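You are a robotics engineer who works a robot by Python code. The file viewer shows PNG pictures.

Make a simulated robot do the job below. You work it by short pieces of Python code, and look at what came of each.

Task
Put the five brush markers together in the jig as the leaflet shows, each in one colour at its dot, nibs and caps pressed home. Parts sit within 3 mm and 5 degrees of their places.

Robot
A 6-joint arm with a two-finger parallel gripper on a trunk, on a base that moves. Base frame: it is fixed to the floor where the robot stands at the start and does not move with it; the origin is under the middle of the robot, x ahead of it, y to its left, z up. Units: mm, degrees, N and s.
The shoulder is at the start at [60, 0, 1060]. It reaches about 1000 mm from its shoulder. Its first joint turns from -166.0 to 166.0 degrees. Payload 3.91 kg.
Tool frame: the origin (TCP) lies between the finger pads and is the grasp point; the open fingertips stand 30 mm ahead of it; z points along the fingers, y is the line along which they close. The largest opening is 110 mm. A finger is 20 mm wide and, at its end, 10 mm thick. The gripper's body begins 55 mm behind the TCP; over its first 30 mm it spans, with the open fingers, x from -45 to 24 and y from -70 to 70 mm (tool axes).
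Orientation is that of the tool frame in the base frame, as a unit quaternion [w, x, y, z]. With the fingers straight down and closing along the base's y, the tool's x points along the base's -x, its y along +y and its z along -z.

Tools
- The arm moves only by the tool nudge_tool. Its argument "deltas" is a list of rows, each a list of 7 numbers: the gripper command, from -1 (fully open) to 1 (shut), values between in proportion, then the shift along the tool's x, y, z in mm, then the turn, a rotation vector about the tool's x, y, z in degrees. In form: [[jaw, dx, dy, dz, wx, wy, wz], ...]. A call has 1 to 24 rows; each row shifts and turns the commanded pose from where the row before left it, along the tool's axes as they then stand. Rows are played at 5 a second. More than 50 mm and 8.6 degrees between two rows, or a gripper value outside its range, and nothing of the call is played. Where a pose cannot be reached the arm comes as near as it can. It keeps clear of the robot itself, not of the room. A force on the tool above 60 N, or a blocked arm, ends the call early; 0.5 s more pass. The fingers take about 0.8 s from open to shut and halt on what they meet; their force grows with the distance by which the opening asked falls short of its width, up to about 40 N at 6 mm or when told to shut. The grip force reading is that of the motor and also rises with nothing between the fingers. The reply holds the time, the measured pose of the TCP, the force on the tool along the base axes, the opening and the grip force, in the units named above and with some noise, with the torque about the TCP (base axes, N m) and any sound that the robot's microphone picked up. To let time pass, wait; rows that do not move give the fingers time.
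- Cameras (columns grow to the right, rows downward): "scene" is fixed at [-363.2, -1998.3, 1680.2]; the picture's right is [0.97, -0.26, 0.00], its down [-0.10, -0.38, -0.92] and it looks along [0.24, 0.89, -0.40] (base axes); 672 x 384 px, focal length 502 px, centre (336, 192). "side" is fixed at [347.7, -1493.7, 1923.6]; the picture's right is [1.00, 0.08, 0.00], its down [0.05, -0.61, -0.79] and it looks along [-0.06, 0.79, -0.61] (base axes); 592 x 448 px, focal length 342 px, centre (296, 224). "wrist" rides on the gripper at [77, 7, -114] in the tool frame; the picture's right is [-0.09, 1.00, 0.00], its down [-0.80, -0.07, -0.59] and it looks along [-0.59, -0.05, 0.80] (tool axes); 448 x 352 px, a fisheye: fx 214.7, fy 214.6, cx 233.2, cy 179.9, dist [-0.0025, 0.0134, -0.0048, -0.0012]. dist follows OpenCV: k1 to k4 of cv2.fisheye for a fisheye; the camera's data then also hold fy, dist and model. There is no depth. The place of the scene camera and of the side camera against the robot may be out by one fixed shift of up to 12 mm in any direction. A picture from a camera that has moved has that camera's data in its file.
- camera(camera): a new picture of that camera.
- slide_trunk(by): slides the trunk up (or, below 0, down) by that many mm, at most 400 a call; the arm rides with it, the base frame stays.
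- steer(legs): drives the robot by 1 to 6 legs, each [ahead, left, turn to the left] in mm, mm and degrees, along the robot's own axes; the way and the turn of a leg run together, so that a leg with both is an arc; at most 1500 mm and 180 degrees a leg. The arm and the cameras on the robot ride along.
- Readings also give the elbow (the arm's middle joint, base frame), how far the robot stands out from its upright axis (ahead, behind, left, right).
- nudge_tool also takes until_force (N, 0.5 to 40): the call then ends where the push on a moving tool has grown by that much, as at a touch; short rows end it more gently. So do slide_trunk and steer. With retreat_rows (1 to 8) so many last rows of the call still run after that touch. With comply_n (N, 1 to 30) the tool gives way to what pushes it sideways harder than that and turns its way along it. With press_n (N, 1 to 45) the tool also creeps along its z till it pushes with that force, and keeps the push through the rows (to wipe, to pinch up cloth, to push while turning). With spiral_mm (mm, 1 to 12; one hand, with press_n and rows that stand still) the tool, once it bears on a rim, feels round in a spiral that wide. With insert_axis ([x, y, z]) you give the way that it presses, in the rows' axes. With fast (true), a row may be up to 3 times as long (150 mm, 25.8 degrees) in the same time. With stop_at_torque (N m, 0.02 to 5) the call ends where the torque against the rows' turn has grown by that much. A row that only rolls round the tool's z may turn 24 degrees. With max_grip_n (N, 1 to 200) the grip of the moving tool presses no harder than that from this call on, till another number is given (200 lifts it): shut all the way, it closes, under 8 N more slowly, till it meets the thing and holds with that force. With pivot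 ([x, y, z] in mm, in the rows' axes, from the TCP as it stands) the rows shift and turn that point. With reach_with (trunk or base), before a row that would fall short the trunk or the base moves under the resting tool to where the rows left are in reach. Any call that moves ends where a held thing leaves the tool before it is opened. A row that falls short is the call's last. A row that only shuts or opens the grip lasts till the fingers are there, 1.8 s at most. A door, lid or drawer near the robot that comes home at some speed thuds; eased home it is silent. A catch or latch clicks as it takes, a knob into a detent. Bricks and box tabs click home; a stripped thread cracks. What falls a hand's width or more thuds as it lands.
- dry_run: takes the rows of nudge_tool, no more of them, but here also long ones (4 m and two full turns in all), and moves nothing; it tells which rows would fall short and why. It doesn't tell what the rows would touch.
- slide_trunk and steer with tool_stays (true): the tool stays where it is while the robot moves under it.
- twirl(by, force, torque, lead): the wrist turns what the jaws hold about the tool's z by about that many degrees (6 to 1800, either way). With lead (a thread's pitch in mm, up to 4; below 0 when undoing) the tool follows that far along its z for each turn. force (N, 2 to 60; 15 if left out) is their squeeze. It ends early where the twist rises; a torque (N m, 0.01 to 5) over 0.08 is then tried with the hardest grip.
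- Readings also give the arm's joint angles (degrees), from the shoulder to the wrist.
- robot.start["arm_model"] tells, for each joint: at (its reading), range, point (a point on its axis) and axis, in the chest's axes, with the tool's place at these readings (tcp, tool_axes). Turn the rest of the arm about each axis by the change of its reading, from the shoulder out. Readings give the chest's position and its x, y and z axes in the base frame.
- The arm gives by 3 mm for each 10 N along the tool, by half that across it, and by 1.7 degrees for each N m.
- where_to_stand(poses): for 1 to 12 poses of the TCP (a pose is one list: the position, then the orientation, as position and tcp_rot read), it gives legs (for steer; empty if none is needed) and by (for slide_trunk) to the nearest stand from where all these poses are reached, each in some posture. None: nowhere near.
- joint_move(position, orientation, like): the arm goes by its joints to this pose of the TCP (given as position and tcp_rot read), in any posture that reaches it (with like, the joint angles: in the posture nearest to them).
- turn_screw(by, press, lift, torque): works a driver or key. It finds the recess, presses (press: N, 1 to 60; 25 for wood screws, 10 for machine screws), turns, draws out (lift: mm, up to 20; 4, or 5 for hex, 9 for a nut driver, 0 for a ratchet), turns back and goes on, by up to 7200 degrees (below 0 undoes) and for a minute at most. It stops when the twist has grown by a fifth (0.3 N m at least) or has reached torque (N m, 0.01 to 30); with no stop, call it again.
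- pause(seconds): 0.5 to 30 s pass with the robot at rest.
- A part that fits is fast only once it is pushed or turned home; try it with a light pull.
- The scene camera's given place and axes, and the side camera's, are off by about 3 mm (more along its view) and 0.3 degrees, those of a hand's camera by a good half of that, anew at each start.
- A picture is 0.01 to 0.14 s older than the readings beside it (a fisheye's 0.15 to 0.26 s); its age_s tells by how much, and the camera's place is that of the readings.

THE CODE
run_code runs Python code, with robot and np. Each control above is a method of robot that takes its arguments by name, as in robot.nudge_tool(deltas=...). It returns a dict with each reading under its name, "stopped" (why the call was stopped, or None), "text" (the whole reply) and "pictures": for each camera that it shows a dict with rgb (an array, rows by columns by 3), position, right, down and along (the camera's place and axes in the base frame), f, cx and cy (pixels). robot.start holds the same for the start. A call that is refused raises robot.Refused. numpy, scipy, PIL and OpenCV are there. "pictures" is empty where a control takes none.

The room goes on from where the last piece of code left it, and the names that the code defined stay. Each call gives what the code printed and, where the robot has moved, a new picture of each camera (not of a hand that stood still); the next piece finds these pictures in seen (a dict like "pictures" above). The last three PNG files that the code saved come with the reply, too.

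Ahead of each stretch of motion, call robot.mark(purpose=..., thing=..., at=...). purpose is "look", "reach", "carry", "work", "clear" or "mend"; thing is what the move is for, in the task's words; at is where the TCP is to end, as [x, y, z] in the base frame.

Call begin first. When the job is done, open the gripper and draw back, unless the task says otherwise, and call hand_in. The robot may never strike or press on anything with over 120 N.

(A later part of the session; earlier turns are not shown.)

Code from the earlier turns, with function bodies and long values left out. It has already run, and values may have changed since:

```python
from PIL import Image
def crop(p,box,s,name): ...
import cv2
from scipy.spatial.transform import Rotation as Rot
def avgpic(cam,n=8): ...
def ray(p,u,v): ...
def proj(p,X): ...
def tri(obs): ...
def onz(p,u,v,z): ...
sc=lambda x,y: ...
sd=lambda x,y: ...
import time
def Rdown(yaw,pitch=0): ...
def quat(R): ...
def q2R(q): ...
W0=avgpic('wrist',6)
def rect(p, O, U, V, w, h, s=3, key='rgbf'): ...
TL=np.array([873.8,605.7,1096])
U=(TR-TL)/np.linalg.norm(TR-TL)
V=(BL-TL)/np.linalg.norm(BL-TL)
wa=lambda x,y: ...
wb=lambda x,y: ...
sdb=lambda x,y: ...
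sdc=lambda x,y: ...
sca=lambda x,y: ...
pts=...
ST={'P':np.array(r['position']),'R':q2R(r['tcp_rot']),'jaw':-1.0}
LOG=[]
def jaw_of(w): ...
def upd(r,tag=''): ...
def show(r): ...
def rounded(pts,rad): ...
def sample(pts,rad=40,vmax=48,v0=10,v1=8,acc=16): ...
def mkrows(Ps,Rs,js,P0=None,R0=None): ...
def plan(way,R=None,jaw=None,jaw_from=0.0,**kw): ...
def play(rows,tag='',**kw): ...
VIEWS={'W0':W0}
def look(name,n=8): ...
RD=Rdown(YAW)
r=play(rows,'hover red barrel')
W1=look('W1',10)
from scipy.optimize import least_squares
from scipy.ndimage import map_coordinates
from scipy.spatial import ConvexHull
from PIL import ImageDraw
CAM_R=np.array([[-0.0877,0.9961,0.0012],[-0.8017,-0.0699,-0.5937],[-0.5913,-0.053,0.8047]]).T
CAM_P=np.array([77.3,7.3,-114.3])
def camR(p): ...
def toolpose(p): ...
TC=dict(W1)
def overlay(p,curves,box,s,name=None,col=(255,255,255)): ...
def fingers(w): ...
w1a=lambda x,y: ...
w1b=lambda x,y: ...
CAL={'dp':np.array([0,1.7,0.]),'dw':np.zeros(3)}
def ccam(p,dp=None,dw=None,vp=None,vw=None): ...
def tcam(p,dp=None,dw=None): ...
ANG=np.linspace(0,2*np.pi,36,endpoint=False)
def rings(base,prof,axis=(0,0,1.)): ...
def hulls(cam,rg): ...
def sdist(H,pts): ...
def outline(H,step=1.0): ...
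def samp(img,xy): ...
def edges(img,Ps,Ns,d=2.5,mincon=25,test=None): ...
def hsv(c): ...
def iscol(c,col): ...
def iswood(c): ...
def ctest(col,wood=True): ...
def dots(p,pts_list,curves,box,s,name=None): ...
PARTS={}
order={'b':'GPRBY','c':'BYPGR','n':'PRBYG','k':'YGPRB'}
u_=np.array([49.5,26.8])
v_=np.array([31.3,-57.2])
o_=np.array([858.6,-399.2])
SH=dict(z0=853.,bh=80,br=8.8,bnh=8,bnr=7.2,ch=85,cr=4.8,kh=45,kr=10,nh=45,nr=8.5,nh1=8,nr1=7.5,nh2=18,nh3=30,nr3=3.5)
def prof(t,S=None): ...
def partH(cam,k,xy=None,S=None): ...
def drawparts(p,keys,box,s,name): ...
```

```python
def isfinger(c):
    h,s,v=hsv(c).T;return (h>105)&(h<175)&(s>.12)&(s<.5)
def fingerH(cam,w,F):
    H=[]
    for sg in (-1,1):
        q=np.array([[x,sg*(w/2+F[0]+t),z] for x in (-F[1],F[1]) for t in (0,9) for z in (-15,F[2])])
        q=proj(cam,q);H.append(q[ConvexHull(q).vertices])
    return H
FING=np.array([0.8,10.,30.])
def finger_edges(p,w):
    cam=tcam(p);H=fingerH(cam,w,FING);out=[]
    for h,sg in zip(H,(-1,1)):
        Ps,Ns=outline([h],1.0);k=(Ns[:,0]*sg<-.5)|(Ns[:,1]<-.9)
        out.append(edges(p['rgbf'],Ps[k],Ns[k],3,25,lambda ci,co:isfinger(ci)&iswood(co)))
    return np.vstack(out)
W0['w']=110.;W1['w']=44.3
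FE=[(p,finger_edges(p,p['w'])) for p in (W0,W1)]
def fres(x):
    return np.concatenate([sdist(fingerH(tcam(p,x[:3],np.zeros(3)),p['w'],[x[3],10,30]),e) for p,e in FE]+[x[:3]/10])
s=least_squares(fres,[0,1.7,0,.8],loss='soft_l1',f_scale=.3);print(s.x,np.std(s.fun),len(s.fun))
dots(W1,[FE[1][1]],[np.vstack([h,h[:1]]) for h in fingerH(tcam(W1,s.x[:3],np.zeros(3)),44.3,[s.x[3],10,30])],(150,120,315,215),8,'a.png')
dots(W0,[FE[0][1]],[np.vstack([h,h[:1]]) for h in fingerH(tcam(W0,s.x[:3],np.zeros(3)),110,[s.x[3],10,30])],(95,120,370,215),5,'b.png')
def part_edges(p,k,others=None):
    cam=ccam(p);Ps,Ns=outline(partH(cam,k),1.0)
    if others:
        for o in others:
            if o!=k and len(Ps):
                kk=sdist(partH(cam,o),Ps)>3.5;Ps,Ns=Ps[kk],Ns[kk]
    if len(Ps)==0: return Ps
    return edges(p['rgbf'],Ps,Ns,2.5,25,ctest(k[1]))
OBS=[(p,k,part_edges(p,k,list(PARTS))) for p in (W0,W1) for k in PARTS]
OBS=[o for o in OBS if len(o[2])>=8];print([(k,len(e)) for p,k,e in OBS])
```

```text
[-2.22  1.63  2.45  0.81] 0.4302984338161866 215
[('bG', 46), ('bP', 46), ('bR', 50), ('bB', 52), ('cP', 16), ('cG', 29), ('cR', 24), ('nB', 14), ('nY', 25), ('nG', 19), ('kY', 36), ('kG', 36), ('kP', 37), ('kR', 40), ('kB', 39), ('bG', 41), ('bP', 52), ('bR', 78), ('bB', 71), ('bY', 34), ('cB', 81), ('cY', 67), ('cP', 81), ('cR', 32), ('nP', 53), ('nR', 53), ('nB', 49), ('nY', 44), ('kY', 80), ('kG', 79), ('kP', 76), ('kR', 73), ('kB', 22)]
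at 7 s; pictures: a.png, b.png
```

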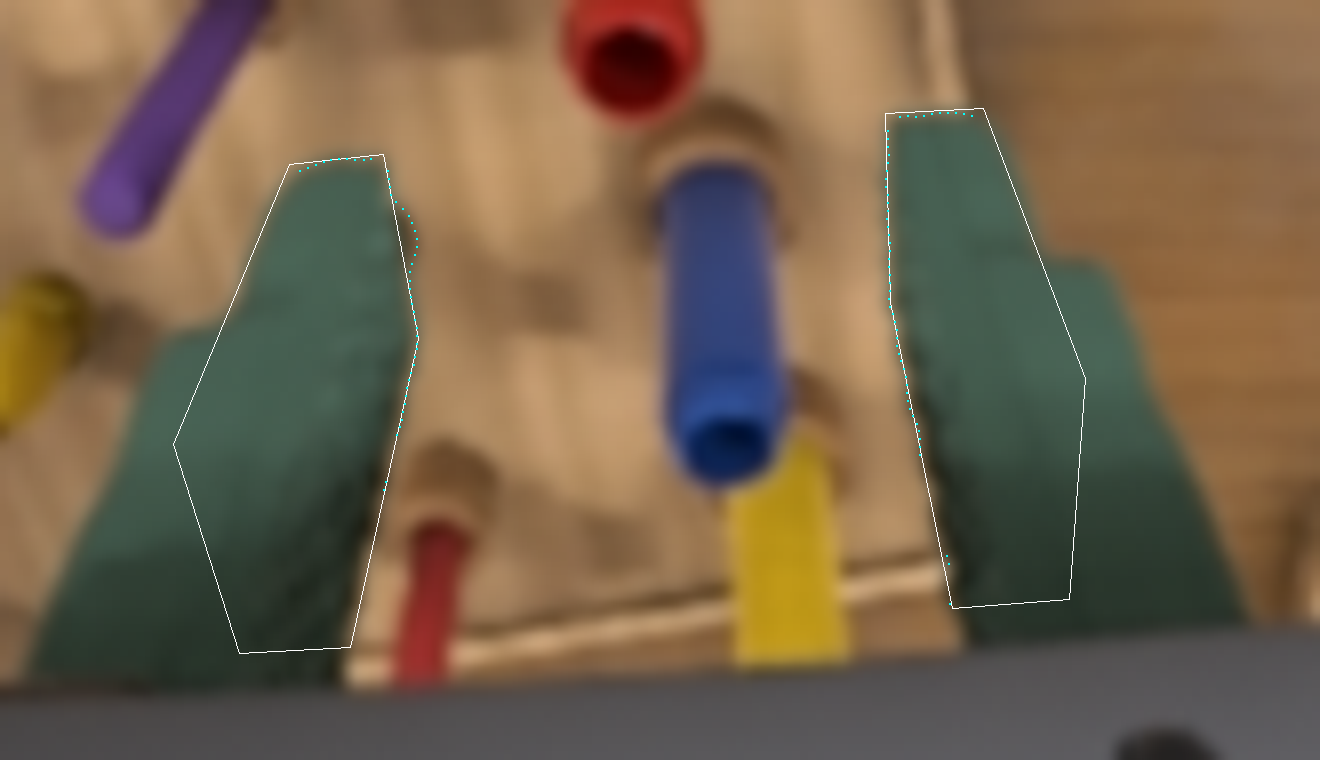

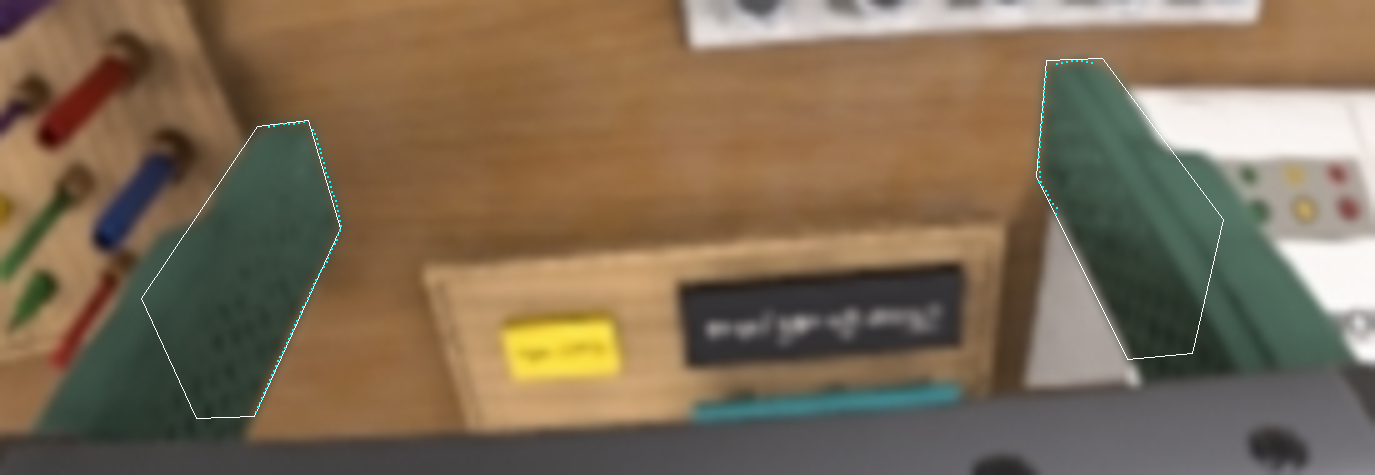

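```python
X={};PRI={};FAC=[]
def addvar(n,v,sig=None,mu=None):
    X[n]=np.array(v,float).ravel()
    if sig is not None: PRI[n]=(X[n].copy() if mu is None else np.array(mu,float).ravel(),np.broadcast_to(np.array(sig,float),X[n].shape))
def solve(facs=None,free=None,iters=6,cov=False):
    facs=FAC if facs is None else facs
    names=[n for n in X if (free is None or n in free) and any(n in f['v'] for f in facs)]
    off={};N=0
    for n in names: off[n]=N;N+=len(X[n])
    for it in range(iters):
        A=np.eye(N)*1e-6;b=np.zeros(N)
        for f in facs:
            r0=f['f'](X);f['rms']=float(np.sqrt(np.mean(r0**2)));f['med']=float(np.median(np.abs(r0)))
            w=1/f['sig']/np.sqrt(1+(r0/f.get('hub',.5))**2);J=[];ix=[]
            for n in f['v']:
                if n not in off: continue
                for i in range(len(X[n])):
                    X[n][i]+=.01;J.append((f['f'](X)-r0)/.01);X[n][i]-=.01;ix.append(off[n]+i)
            if not ix: continue
            J=np.array(J)*w;A[np.ix_(ix,ix)]+=J@J.T;b[ix]-=J@(r0*w)
        for n in names:
            if n in PRI:
                mu,sg=PRI[n];ix=np.arange(len(mu))+off[n];A[ix,ix]+=1/sg**2;b[ix]-=(X[n]-mu)/sg**2
        d=np.linalg.solve(A,b)
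        for n in names: X[n]+=d[off[n]:off[n]+len(X[n])]
        if np.abs(d).max()<.02: break
    C=np.sqrt(np.diag(np.linalg.inv(A)));CAL['dp'],CAL['dw']=X['cal'][:3].copy(),X['cal'][3:].copy()
    return {n:C[off[n]:off[n]+len(X[n])] for n in names}
addvar('cal',[-.8,1.6,.4,0,0,0],[1.5,1.5,1.5,.17,.17,.17],np.zeros(6))
addvar('fing',[.8,10,30],[.6,.4,.5]);addvar('eb',[0],[.3]);addvar('z0',[853,0,0],[5,.02,.02])
addvar('sb',[80,8.8,8,7.2],[3,1,2,1]);addvar('sc',[85,4.8],[3,1]);addvar('sk',[45,10],[3,1]);addvar('sn',[45,8.5,8,7.5,18,30,3.5],[3,1,3,1,3,3,1]);addvar('hold',[16],[3])
for k in PARTS: addvar(k,PARTS[k],3)
def profX(t,X):
    s=X['s'+t];h=X['hold'][0]
    if t=='b': return [(h,s[1]),(45,s[1]),(s[0]-s[2],s[1]),(s[0]-s[2],s[3]),(s[0],s[3])]
    if t=='c': return [(h,s[1]),(40,s[1]),(65,s[1]),(s[0],s[1])]
    if t=='k': return [(0,s[1]),(22,s[1]),(s[0],s[1])]
    if t=='n': return [(0,s[1]),(s[2],s[1]),(s[2],s[3]),(s[4],s[3]),(s[5],s[6]),(s[0],.6)]
def vcam(vn,X=X):
    return ccam(VIEWS[vn],X['cal'][:3],X['cal'][3:],X[vn][:3],X[vn][3:])
def regview(vn):
    if vn not in X: addvar(vn,np.zeros(6),[.3,.3,.3,.04,.04,.04])
def trayH(cam,k,X=X): return hulls(cam,rings([X[k][0],X[k][1],X['z0'][0]],profX(k[0],X)))
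def add_tray(vn,keys,present=None):
    regview(vn);cam=vcam(vn);p=VIEWS[vn];present=present or keys
    FAC[:]=[f for f in FAC if not(f.get('view')==vn and f.get('part') in keys)]
    Hs={k:trayH(cam,k) for k in set(present)|set(keys)};new=[]
    for k in keys:
        Ps,Ns=outline(Hs[k],1.0)
        for o in present:
            if o!=k and len(Ps): kk=sdist(Hs[o],Ps)>3.5;Ps,Ns=Ps[kk],Ns[kk]
        if len(Ps)<10: continue
        e=edges(p['rgbf'],Ps,Ns,2.5,25,ctest(k[1]))
        if len(e)<12: continue
        new.append(dict(view=vn,part=k,e=e,v=['cal',vn,k,'z0','eb','s'+k[0],'hold'],sig=.25*np.sqrt(len(e)/6),f=lambda X,vn=vn,k=k,e=e:sdist(trayH(vcam(vn,X),k,X),e)-X['eb'][0]))
    FAC.extend(new);return new
def add_fing(vn,w,sw):
    p=VIEWS[vn];e=finger_edges(p,w);addvar('w'+vn,[w],sw)
    FAC.append(dict(view=vn,part='fing',e=e,v=['cal','fing','eb','w'+vn],sig=.25*np.sqrt(len(e)/8),f=lambda X,p=p,e=e,vn=vn:sdist(fingerH(tcam(p,X['cal'][:3],X['cal'][3:]),X['w'+vn][0],X['fing']),e)-X['eb'][0]))
add_fing('W0',110,.3);add_fing('W1',44.3,.4)
for it in range(2):
    for vn in ('W0','W1'): add_tray(vn,list(PARTS))
    t0=time.time();SD_=solve();print(time.time()-t0)
for n in X: print(n,X[n],SD_.get(n))
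print([(f['view'],f['part'],round(f['rms'],2)) for f in FAC])
```

```text
2.115927219390869
2.0928707122802734
cal [-1.77  2.36  0.87  0.26  0.08  0.03] [0.45 0.24 0.74 0.07 0.09 0.08]
fing [ 1.    9.85 30.03] [0.25 0.14 0.44]
eb [-0.19] [0.06]
z0 [851.24   0.     0.  ] [1.18 0.02 0.02]
sb [84.13  8.76  7.55  6.91] [1.06 0.11 1.13 0.33]
sc [88.44  5.26] [0.88 0.1 ]
sk [48.82  9.99] [0.46 0.14]
sn [47.87  9.55  6.96  7.74 22.75 33.26  4.92] [1.45 0.2  1.27 0.22 1.25 2.31 0.66]
hold [17.03] [0.83]
bG [ 860.33 -398.24] [0.45 0.39]
bP [ 908.53 -371.66] [0.47 0.35]
bR [ 957.69 -345.46] [0.51 0.34]
bB [1006.73 -318.89] [0.56 0.36]
bY [1054.14 -293.14] [1.35 0.67]
cB [ 891.37 -455.91] [0.46 0.57]
cY [ 940.69 -429.31] [0.52 0.49]
cP [ 989.58 -402.44] [0.58 0.39]
cG [1038.07 -375.35] [1.06 0.82]
cR [1087.84 -349.06] [0.72 0.43]
nP [ 922.44 -512.28] [0.51 0.7 ]
nR [ 971.43 -485.86] [0.55 0.6 ]
nB [1020.71 -459.41] [0.63 0.53]
nY [1069.3 -432.9] [0.73 0.51]
nG [1118.64 -405.84] [1.02 0.77]
kY [ 953.4  -569.38] [0.57 0.83]
kG [1002.24 -542.33] [0.62 0.73]
kP [1051.56 -516.31] [0.7  0.67]
kR [1100.77 -489.75] [0.8  0.63]
kB [1150.06 -463.06] [1.   0.66]
wW0 [110.19] [0.27]
wW1 [44.] [0.31]
W0 [-0.01 -0.03  0.05 -0.01 -0.   -0.01] [0.29 0.29 0.29 0.04 0.04 0.03]
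W1 [-0.04 -0.08 -0.05 -0.01  0.   -0.  ] [0.26 0.26 0.29 0.04 0.04 0.04]
[('W0', 'fing', 0.15), ('W1', 'fing', 0.47), ('W0', 'bG', 0.38), ('W0', 'bP', 0.34), ('W0', 'bR', 0.53), ('W0', 'bB', 0.28), ('W0', 'cP', 0.14), ('W0', 'cG', 0.09), ('W0', 'cR', 0.28), ('W0', 'nB', 0.11), ('W0', 'nY', 0.51), ('W0', 'nG', 0.14), ('W0', 'kY', 0.41), ('W0', 'kG', 0.23), ('W0', 'kP', 0.26), ('W0', 'kR', 0.22), ('W0', 'kB', 0.14), ('W1', 'bG', 0.45), ('W1', 'bP', 0.35), ('W1', 'bR', 0.57), ('W1', 'bB', 0.34), ('W1', 'bY', 0.32), ('W1', 'cB', 0.3), ('W1', 'cY', 0.6), ('W1', 'cP', 0.28), ('W1', 'cR', 0.45), ('W1', 'nP', 0.43), ('W1', 'nR', 0.17), ('W1', 'nB', 0.15), ('W1', 'nY', 0.41), ('W1', 'kY', 0.39), ('W1', 'kG', 0.24), ('W1', 'kP', 0.21), ('W1', 'kR', 0.21), ('W1', 'kB', 0.28)]
at 7 s; pictures: none, as the robot has not moved
```

```python
def sync():
    p=robot.camera(camera='wrist')['pictures']['wrist'];P_,R_=toolpose(p);ST['P'],ST['R']=P_,R_;return P_,R_
def pose_str():
    R_=ST['R'];return 'P %s tilt %s yaw %.2f'%(ST['P'],np.degrees(R_[:2,2]),np.degrees(np.arctan2(-R_[0,1],R_[1,1])))
def show(r):
    print('t',r['clock'],pose_str(),'| rd',r['position'],'F',r['contact_force'],'T',r['ft_torque'],'w',r['gripper_width'],'gf',r['gripper_force'],'stopped:',r['stopped'])
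    known=('clock','position','tcp_rot','contact_force','ft_torque','gripper_width','gripper_force','joint','elbow','trunk travel','robot x','stands out','chest')
    for l in r['text'].split('\n'):
        if not l.startswith(known): print('   >',l)
def play(rows,tag='',**kw):
    assert len(rows)<=24,len(rows)
    r=robot.nudge_tool(deltas=rows,**kw);ST['jaw']=rows[-1][0];upd(r,tag);sync();LOG[-1][1]['camP']=ST['P'].copy();show(r);return r
sync();print(pose_str())
ks=[k for k in PARTS];A=np.array([[1,order[k[0]].index(k[1]),'bcnk'.index(k[0])] for k in ks],float);Y=np.array([X[k] for k in ks])
g=np.linalg.lstsq(A,Y,rcond=None)[0];print(g,np.linalg.norm(g[1:],axis=1),np.degrees(np.arctan2(g[1:,1],g[1:,0])),np.abs(A@g-Y).max(1))
tgt=np.r_[X['bR'],926.]
robot.mark(purpose="reach",thing="red barrel",at=[float(a) for a in tgt])
rows=plan([np.r_[X['bR'],975.],tgt],RD,jaw=jaw_of(36),rad=20,vmax=30,v1=6,acc=10)
r=play(rows,'down red barrel')
W2=look('W2');cam=ccam(W2)
dots(W2,[outline(trayH(cam,k),.7)[0] for k in PARTS],[],(60,0,330,215),5,'a.png')
```

```text
P [ 955.51 -343.78 1010.04] tilt [0.14 0.14] yaw 20.90
[[ 859.86 -398.58]
 [  48.96   26.54]
 [  31.33  -56.89]] [55.69 64.95] [ 28.46 -61.15] [0.47 0.37 0.08 0.06 1.54 0.45 0.54 0.47 0.5  0.82 0.09 0.05 0.27 0.17 0.35 0.47 0.58 0.22 0.13 0.37]
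t 8.2 P [ 956.89 -346.42  927.33] tilt [0.09 0.06] yaw 20.91 | rd [957.0, -344.9, 926.7] F [-0.1, 0.4, 0.2] T [0.04, 0.01, -0.02] w 36.4 gf 0.2 stopped: None
at 8 s; pictures: scene, wrist, side, a.png
```

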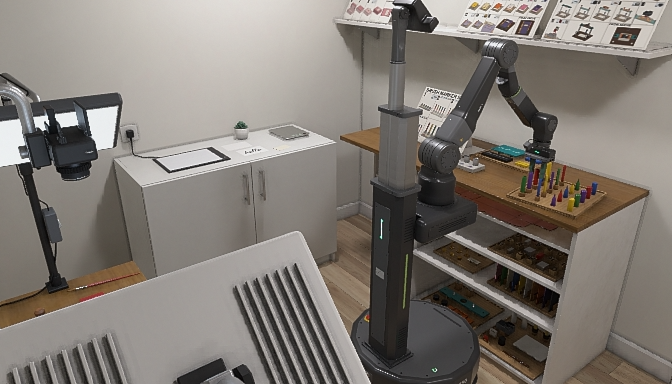

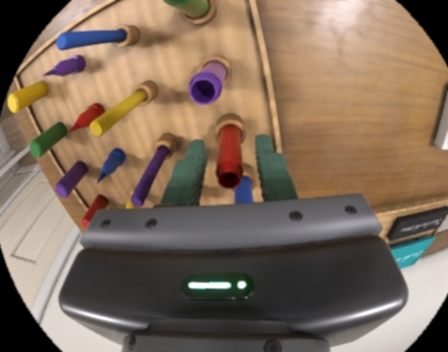

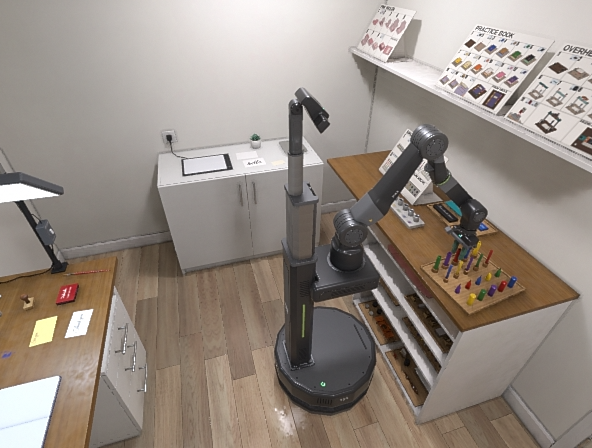

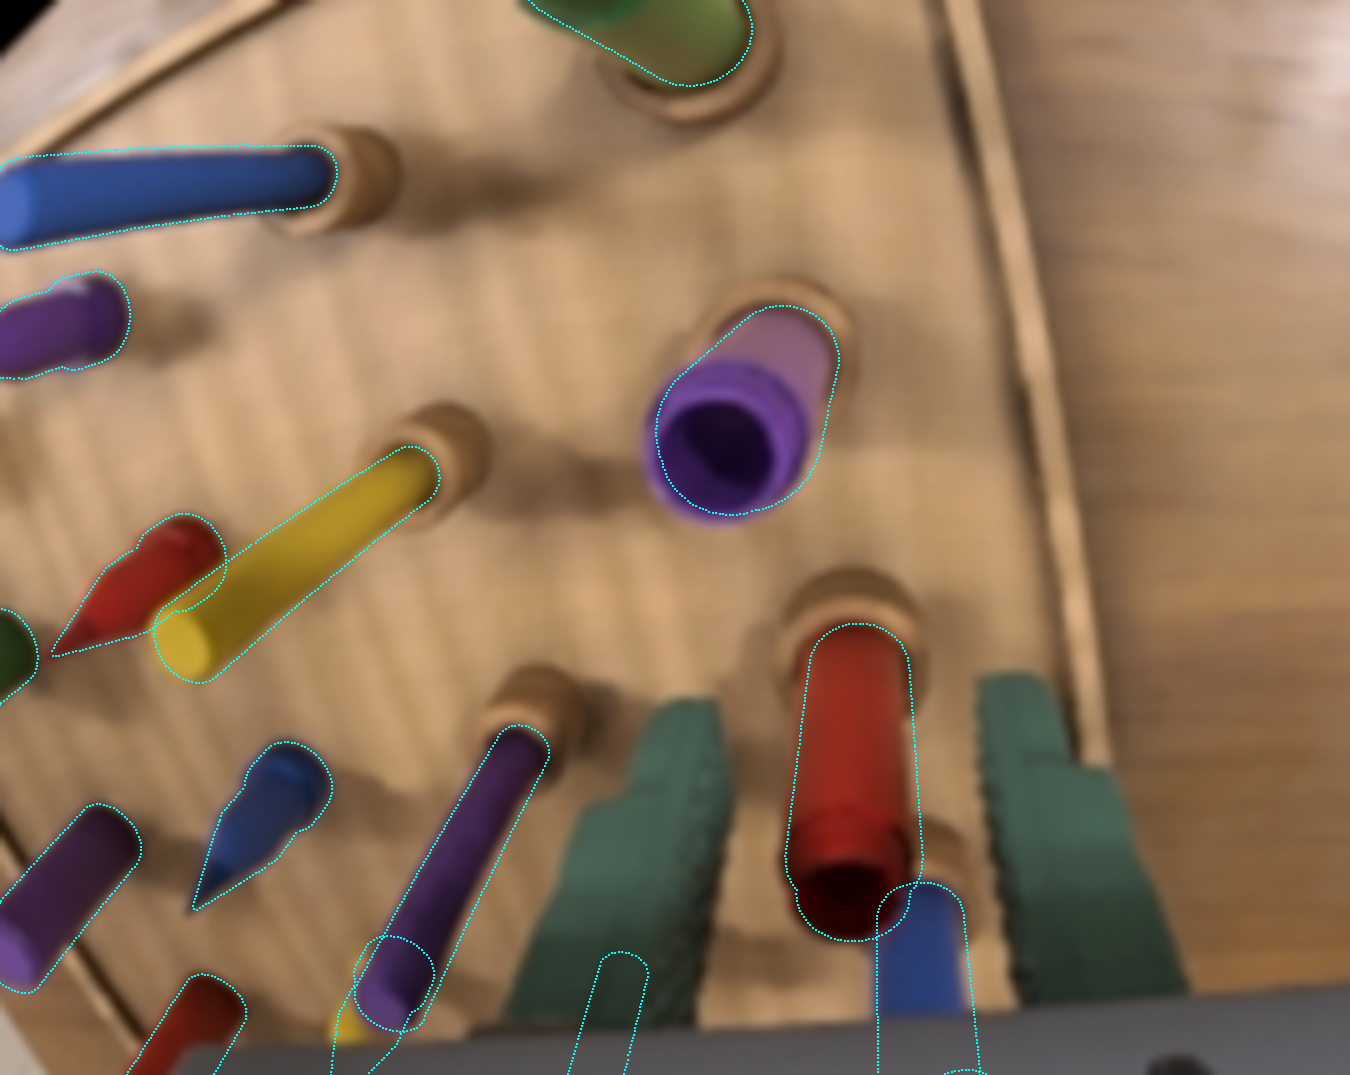

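```python
for vn in ('W0','W1'): PRI[vn]=(np.zeros(6),np.array([.6,.6,.6,.08,.08,.08]))
def regview(vn):
    if vn not in X: addvar(vn,np.zeros(6),[.6,.6,.6,.08,.08,.08])
add_fing('W2',36.2,.4)
for it in range(2):
    add_tray('W2',[k for k in PARTS if k not in('cG','nG','nY','cR','bY')],list(PARTS));SD_=solve()
for n in X: print(n,X[n],SD_.get(n))
print([(f['view'],f['part'],round(f['rms'],2)) for f in FAC if f['view']=='W2'])
cam=vcam('W2')
dots(W2,[f['e'] for f in FAC if f['view']=='W2'],[np.vstack([h,h[:1]]) for k in ('bR','bP','cY','nB','nR','nP') for h in trayH(cam,k)],(130,40,300,210),7,'a.png')
crop(W2,(40,45,135,190),8,'b.png')
```

```text
cal [-1.82  2.33  1.02  0.24  0.06  0.03] [0.41 0.25 0.71 0.08 0.08 0.09]
fing [ 0.86  9.84 30.01] [0.2  0.13 0.44]
eb [-0.22] [0.05]
z0 [850.27   0.     0.  ] [1.09 0.02 0.02]
sb [85.34  8.78  7.39  6.95] [0.82 0.07 0.81 0.23]
sc [88.98  5.24] [0.7  0.07]
sk [49.31 10.03] [0.33 0.1 ]
sn [48.46  9.58  7.4   7.67 24.09 33.85  4.62] [1.03 0.15 0.88 0.14 0.81 2.2  0.65]
hold [15.84] [0.69]
bG [ 860.61 -398.56] [0.45 0.43]
bP [ 908.81 -372.16] [0.46 0.38]
bR [ 957.69 -345.83] [0.49 0.37]
bB [1007.02 -319.1 ] [0.55 0.4 ]
bY [1054.8  -293.28] [1.53 0.75]
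cB [ 891.55 -456.46] [0.46 0.55]
cY [ 940.82 -429.56] [0.49 0.47]
cP [ 990.27 -403.  ] [0.55 0.41]
cG [1038.31 -375.65] [1.02 0.82]
cR [1087.71 -349.35] [0.77 0.47]
nP [ 922.71 -512.73] [0.5  0.64]
nR [ 971.67 -486.25] [0.53 0.57]
nB [1020.85 -459.79] [0.6  0.51]
nY [1069.71 -433.32] [0.72 0.54]
nG [1119.19 -406.3 ] [1.   0.79]
kY [ 953.59 -569.62] [0.57 0.79]
kG [1002.58 -542.88] [0.61 0.71]
kP [1051.88 -516.78] [0.68 0.66]
kR [1101.12 -490.12] [0.77 0.63]
kB [1150.44 -463.44] [1.01 0.7 ]
wW0 [110.26] [0.27]
wW1 [44.16] [0.26]
W0 [ 0.   -0.17  0.07 -0.01  0.02 -0.02] [0.53 0.54 0.55 0.06 0.06 0.06]
W1 [ 0.13 -0.54 -0.33 -0.01  0.04  0.01] [0.38 0.38 0.43 0.06 0.06 0.05]
wW2 [35.89] [0.28]
W2 [-0.57  0.48  0.28 -0.04 -0.03 -0.01] [0.37 0.36 0.45 0.06 0.06 0.05]
[('W2', 'fing', 0.23), ('W2', 'bG', 0.25), ('W2', 'bP', 0.45), ('W2', 'bR', 0.62), ('W2', 'bB', 0.43), ('W2', 'cB', 0.49), ('W2', 'cY', 0.42), ('W2', 'cP', 0.41), ('W2', 'nP', 0.43), ('W2', 'nR', 0.22), ('W2', 'nB', 0.19), ('W2', 'kY', 0.44), ('W2', 'kG', 0.32), ('W2', 'kP', 0.51), ('W2', 'kR', 0.1)]
at 8 s; pictures: a.png, b.png
```

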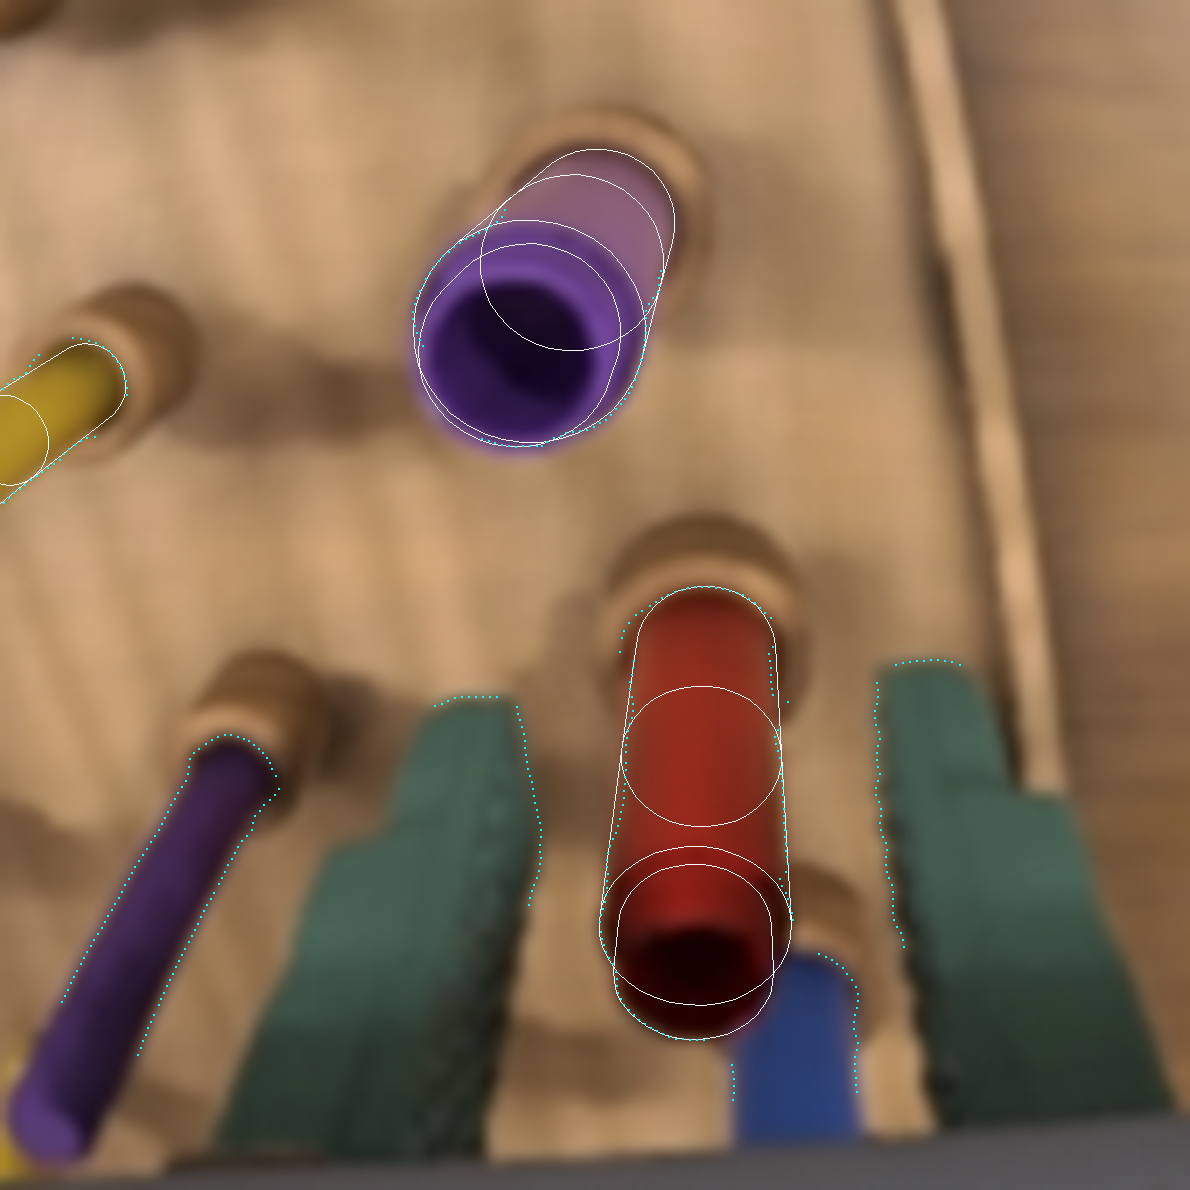

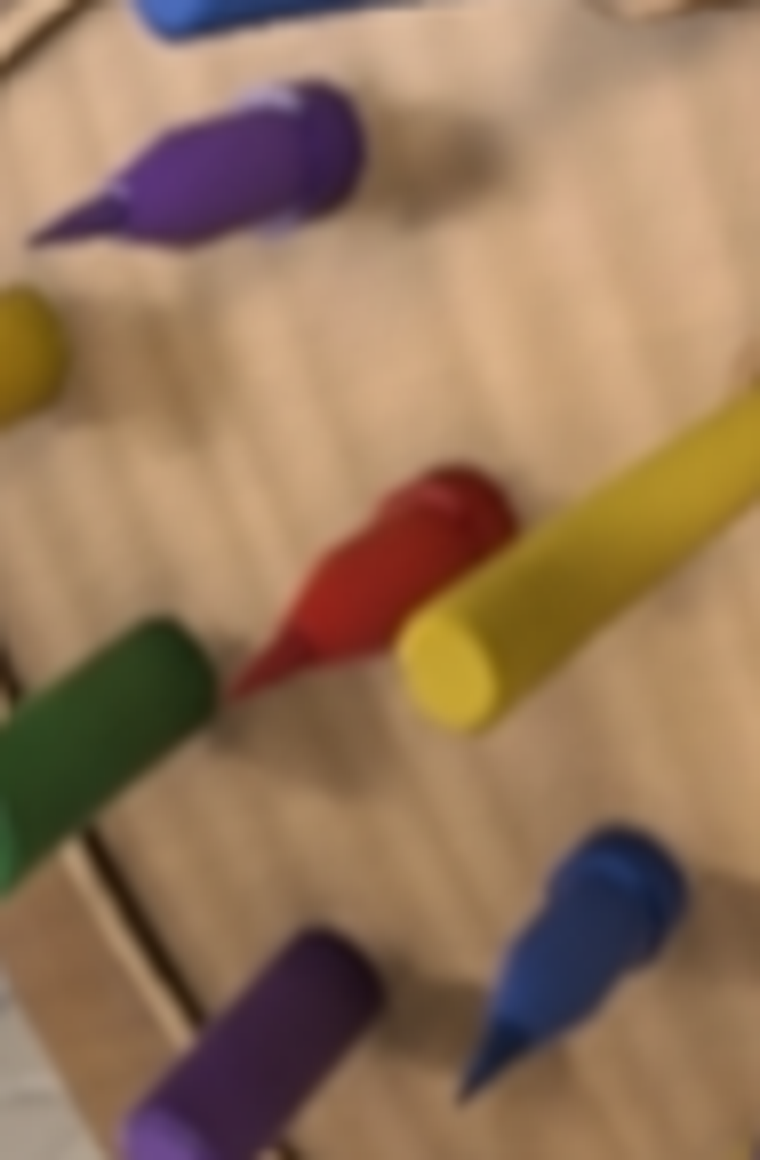

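```python
r=play([[1,0,0,0,0,0,0]],'grip red barrel',max_grip_n=25)
W3=look('W3')
crop(W3,(170,90,300,210),8,'a.png')
cam=vcam('W0')
for k,a in [('P',(241,367)),('B',(470,353)),('G',(693,343)),('Y',(903,338)),('R',(1097,337))]:
    print(k,onz(cam,220+a[0]/9,78+a[1]/9,897))
```

```text
t 9.5 P [ 957.64 -345.76  927.58] tilt [-0.24 -0.02] yaw 20.92 | rd [957.5, -346.3, 926.1] F [-0.8, 0.2, 1.8] T [-0.02, 0.02, -0.01] w 17.2 gf 23.4 stopped: None
   > mean force: [-0.32, -0.11, 0.33]
P [839.41 -59.63 897.  ]
B [820.98 -11.81 897.  ]
G [802.18  36.13 897.  ]
Y [783.48  83.86 897.  ]
R [764.8  131.38 897.  ]
at 10 s; pictures: scene, wrist, side, a.png
```

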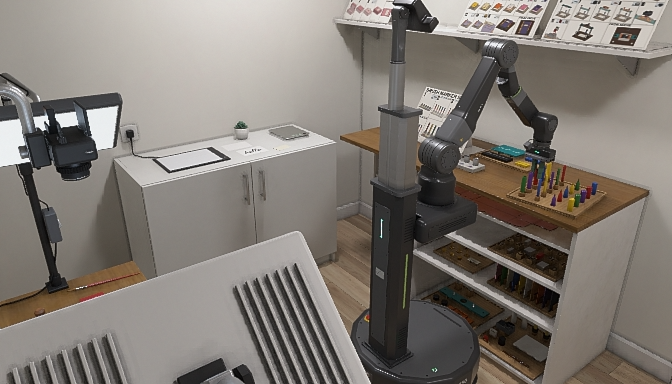

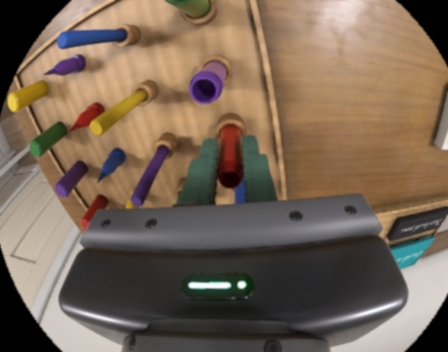

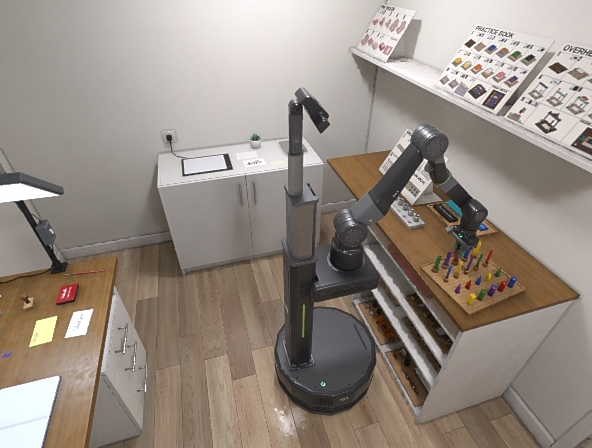

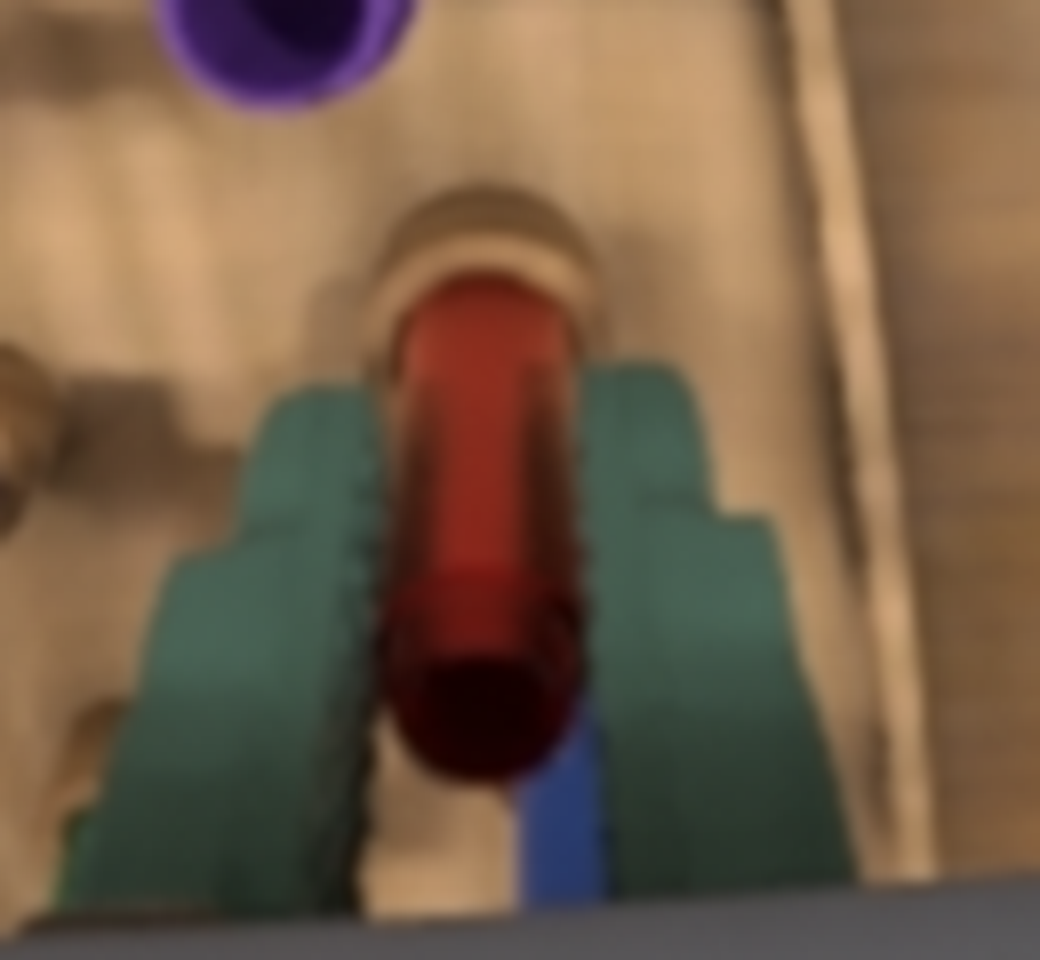

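```python
def tilt(R_): return np.r_[np.degrees(R_[:2,2]),np.degrees(np.arctan2(-R_[0,1],R_[1,1]))]
for tag,l in LOG: print(tag,l['position'],tilt(q2R(l['tcp_rot'])),l['joint angles'],l['chest position'])
def meanR(Rs): return Rot.from_matrix(np.array(Rs)).mean().as_matrix()
ST['P']=np.mean([W2['_tp'][0],toolpose(W3)[0],LOG[-1][1]['position'],LOG[-2][1]['position']],0)
ST['R']=meanR([W2['_tp'][1],toolpose(W3)[1],q2R(LOG[-1][1]['tcp_rot']),q2R(LOG[-2][1]['tcp_rot'])]);ST['vP']=.07;ST['vR']=.004
print(pose_str())
def setpose(p,P_,R_):
    C=R_@CAM_R;p.update(position=P_+R_@CAM_P,right=C[:,0],down=C[:,1],along=C[:,2]);p['_tp']=(P_.copy(),R_.copy())
for p in (W2,W3): setpose(p,ST['P'],ST['R'])
setpose(W1,(W1['_tp'][0]+LOG[0][1]['position'])/2,meanR([W1['_tp'][1],q2R(LOG[0][1]['tcp_rot'])]))
setpose(W0,(W0['_tp'][0]+[776.1,-105.5,1190.3])/2,meanR([W0['_tp'][1],Rdown(20.88)]))
for vn in ('W0','W1','W2'): X[vn][:]=0;PRI[vn]=(np.zeros(6),np.array([.4,.4,.4,.08,.08,.08]))
def regview(vn):
    if vn not in X: addvar(vn,np.zeros(6),[.4,.4,.4,.07,.07,.07])
def play(rows,tag='',**kw):
    assert len(rows)<=24,len(rows)
    P_,R_=ST['P'].copy(),ST['R'].copy();L=0
    for w in rows:
        P_=P_+R_@np.array(w[1:4]);R_=R_@Rot.from_rotvec(w[4:7],degrees=True).as_matrix();L+=np.linalg.norm(w[1:4])
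    r=robot.nudge_tool(deltas=rows,**kw);ST['jaw']=rows[-1][0];ST['r']=r
    Pc,Rc=toolpose(robot.camera(camera='wrist')['pictures']['wrist'])
    Pm=(Pc+np.array(r['position']))/2;Rm=meanR([Rc,q2R(r['tcp_rot'])])
    inn=Pm-P_;special=r['stopped'] is not None or 'press_n' in kw or 'comply_n' in kw
    v=np.full(3,ST['vP'])+(.02+(.0008*L)**2 if L>0 else .003)
    if special or np.abs(inn).max()>1.6: v=v+np.where((np.abs(inn)>1.2)|special,25,0)
    K=v/(v+.14);ST['P']=P_+K*inn;ST['vP']=(1-K)*v
    vr=ST['vR']+(.01 if special else .0005);Kr=vr/(vr+.008);dw=Rot.from_matrix(Rm@R_.T).as_rotvec()
    ST['R']=Rot.from_rotvec(Kr*dw).as_matrix()@R_;ST['vR']=(1-Kr)*vr
    LOG.append((tag,{k:v for k,v in r.items() if k!='pictures'}));LOG[-1][1].update(camP=Pc,pred=P_,est=ST['P'].copy(),camR=Rc)
    print('[%s] innov'%tag,inn,np.degrees(dw));show(r);return r
def look(name,n=8):
    p=avgpic('wrist',n);setpose(p,ST['P'],ST['R']);p['w']=ST['r']['gripper_width'];VIEWS[name]=p;return p
SD_=solve();print(X['cal'],X['z0'],X['bR'],X['W1'],X['W2'])
P0=ST['P'].copy()
tgt=np.array([764.8,131.4,897+35+77])
rows=plan([P0+[0,0,85],tgt],None,rad=55,vmax=48,v0=8,acc=14,v1=8)
print(len(rows));print(robot.dry_run(deltas=rows)['text'])
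robot.mark(purpose="carry",thing="red barrel to the socket at the red dot",at=[764.8,131.4,946])
r=play(rows,'carry red barrel')
W4=look('W4');crop(W4,(40,0,340,215),4,'a.png')
```

```text
hover red barrel [955.1, -343.9, 1009.5] [-0.11 -0.02 20.85] [7.2, 33.7, 0.0, 87.7, 0.0, 58.5, -7.3] [419.3, -415.3, 1059.9]
down red barrel [957.0, -344.9, 926.7] [-0.09 -0.13 20.85] [7.4, 41.8, 0.0, 91.0, 0.0, 47.2, -7.5] [419.6, -415.3, 1059.9]
grip red barrel [957.5, -346.3, 926.1] [-0.34 -0.06 20.98] [7.5, 42.0, 0.0, 90.7, 0.0, 47.6, -7.6] [419.4, -415.4, 1059.9]
P [ 957.26 -345.85  926.93] tilt [-0.15 -0.04] yaw 20.91
[-1.4   2.29  1.04  0.23 -0.08  0.02] [849.76   0.     0.  ] [ 957.81 -345.59] [ 0.43 -0.24 -0.26 -0.01  0.02  0.03] [-0.76  0.19  0.27 -0.04 -0.06 -0.03]
16
every row is in reach
[carry red barrel] innov [-2.58  2.02 -0.74] [0.01 0.17 0.03]
t 13.4 P [ 762.23  133.41 1008.49] tilt [-0.21 -0.04] yaw 20.92 | rd [762.4, 133.1, 1008.6] F [-0.3, -0.6, 0.0] T [0.01, 0.03, 0.0] w 17.1 gf 23.8 stopped: None
at 13 s; pictures: scene, wrist, side, a.png
```

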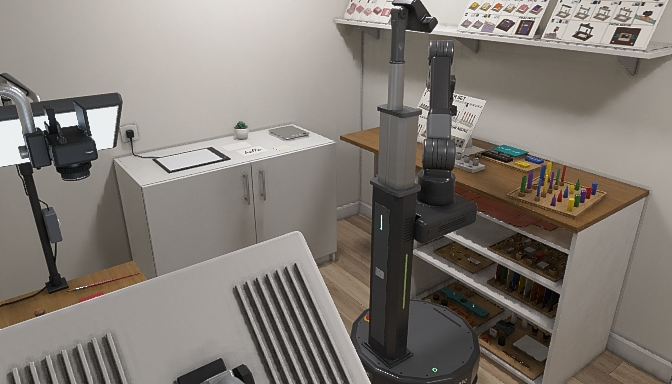

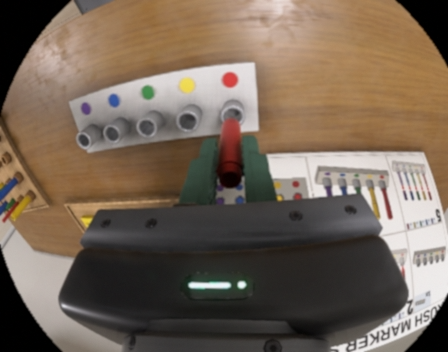

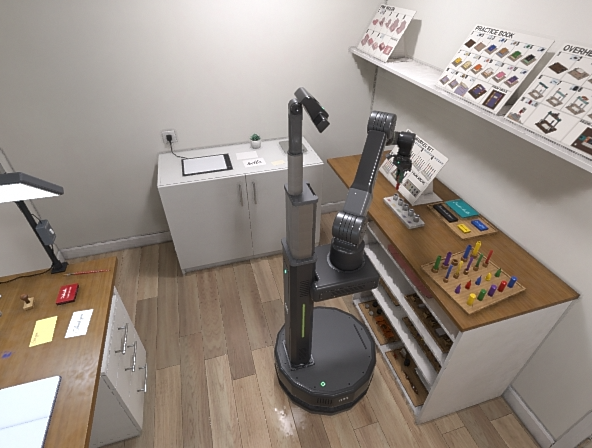

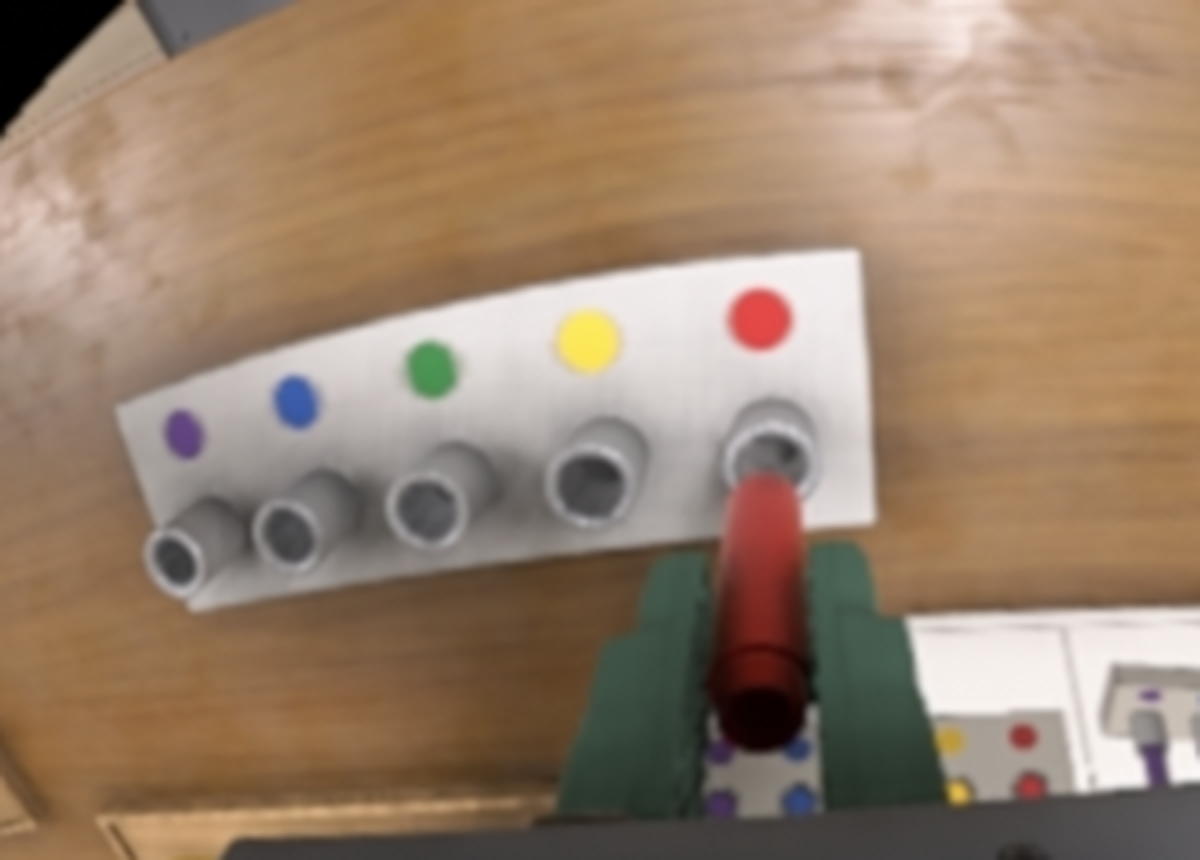

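```python
x=robot.camera(camera='wrist');print(toolpose(x['pictures']['wrist'])[0],LOG[-1][1]['camP'],x['pictures']['wrist']['age_s'],np.abs(x['pictures']['wrist']['rgb']-W4['rgbf'])[50:150,60:260].mean())
COLS='RYGBP'
addvar('jig',[802.2,36.1,21.3,51.3],[5,5,2,2]);addvar('jz',[869,28],[6,4]);addvar('jd',[35,8],[4,2]);addvar('js',[10,11.3],[2,2]);addvar('jp',[130,52,20],[8,8,8])
def jaxes(X=X):
    a=np.radians(X['jig'][2]);return np.array([np.cos(a),np.sin(a),0]),np.array([-np.sin(a),np.cos(a),0])
def sock(c,X=X):
    n,t=jaxes(X);return np.r_[X['jig'][:2],X['jz'][0]]+t*X['jig'][3]*(2-COLS.index(c))
def dotH(cam,c,X=X): return hulls(cam,rings(sock(c,X)-jaxes(X)[0]*X['jd'][0],[(0,X['jd'][1])]))
def rimH(cam,c,X=X,i=0): return hulls(cam,rings(sock(c,X),[(X['jz'][1],X['js'][i])]))
def closed(H): return [np.vstack([h,h[:1]]) for h in H]
def drawjig(vn,box,s,name):
    cam=vcam(vn);dots(VIEWS[vn],[f['e'] for f in FAC if f['view']==vn and 'e' in f],[q for c in COLS for q in closed(dotH(cam,c)+rimH(cam,c)+rimH(cam,c,i=1))],box,s,name)
regview('W4')
# coarse start from picked centres
pk={'W0':dict(dot={'P':(223,178),'B':(447,164),'G':(664,157),'Y':(871,156),'R':(1062,159)},rim={'P':(241,367),'B':(470,353),'G':(693,343),'Y':(903,338),'R':(1097,337)},f=lambda a:np.array([220+a[0]/9,78+a[1]/9])),
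    'W4':dict(dot={'P':(184,434),'B':(297,402),'G':(432,369),'Y':(589,341),'R':(760,319)},rim={'P':(175,561),'B':(288,534),'G':(427,509),'Y':(590,484)},f=lambda a:np.array([40+a[0]/4,a[1]/4]))}
F0=[]
for vn,d in pk.items():
    for c,a in d['dot'].items(): F0.append(dict(v=['jig','jz','jd'],sig=.3,hub=50,f=lambda X,vn=vn,c=c,q=d['f'](a):proj(vcam(vn,X),sock(c,X)-jaxes(X)[0]*X['jd'][0])-q))
    for c,a in d['rim'].items(): F0.append(dict(v=['jig','jz'],sig=.3,hub=50,f=lambda X,vn=vn,c=c,q=d['f'](a):proj(vcam(vn,X),sock(c,X)+[0,0,X['jz'][1]])-q))
solve(F0);print(X['jig'],X['jz'],X['jd'],[round(f['rms'],2) for f in F0])
drawjig('W4',(65,55,265,160),7,'a.png');drawjig('W0',(220,78,360,138),9,'b.png')
Image.fromarray(rect(vcam('W4'),TL-30*U-30*V+[0,-10,0],U,V,500,370,2.6)).save('c.png')
```

```text
[ 762.03  133.74 1007.92] [ 762.03  133.74 1007.92] 0.203 0.7629604166666667
[803.82  38.8   21.38  52.09] [862.93  29.26] [36.84  8.  ] [0.3, 0.28, 0.21, 0.15, 0.2, 0.31, 0.21, 0.22, 0.22, 0.27, 0.18, 0.18, 0.08, 0.25, 0.13, 0.44, 0.07, 0.2, 0.1]
at 13 s; pictures: a.png, b.png, c.png
```

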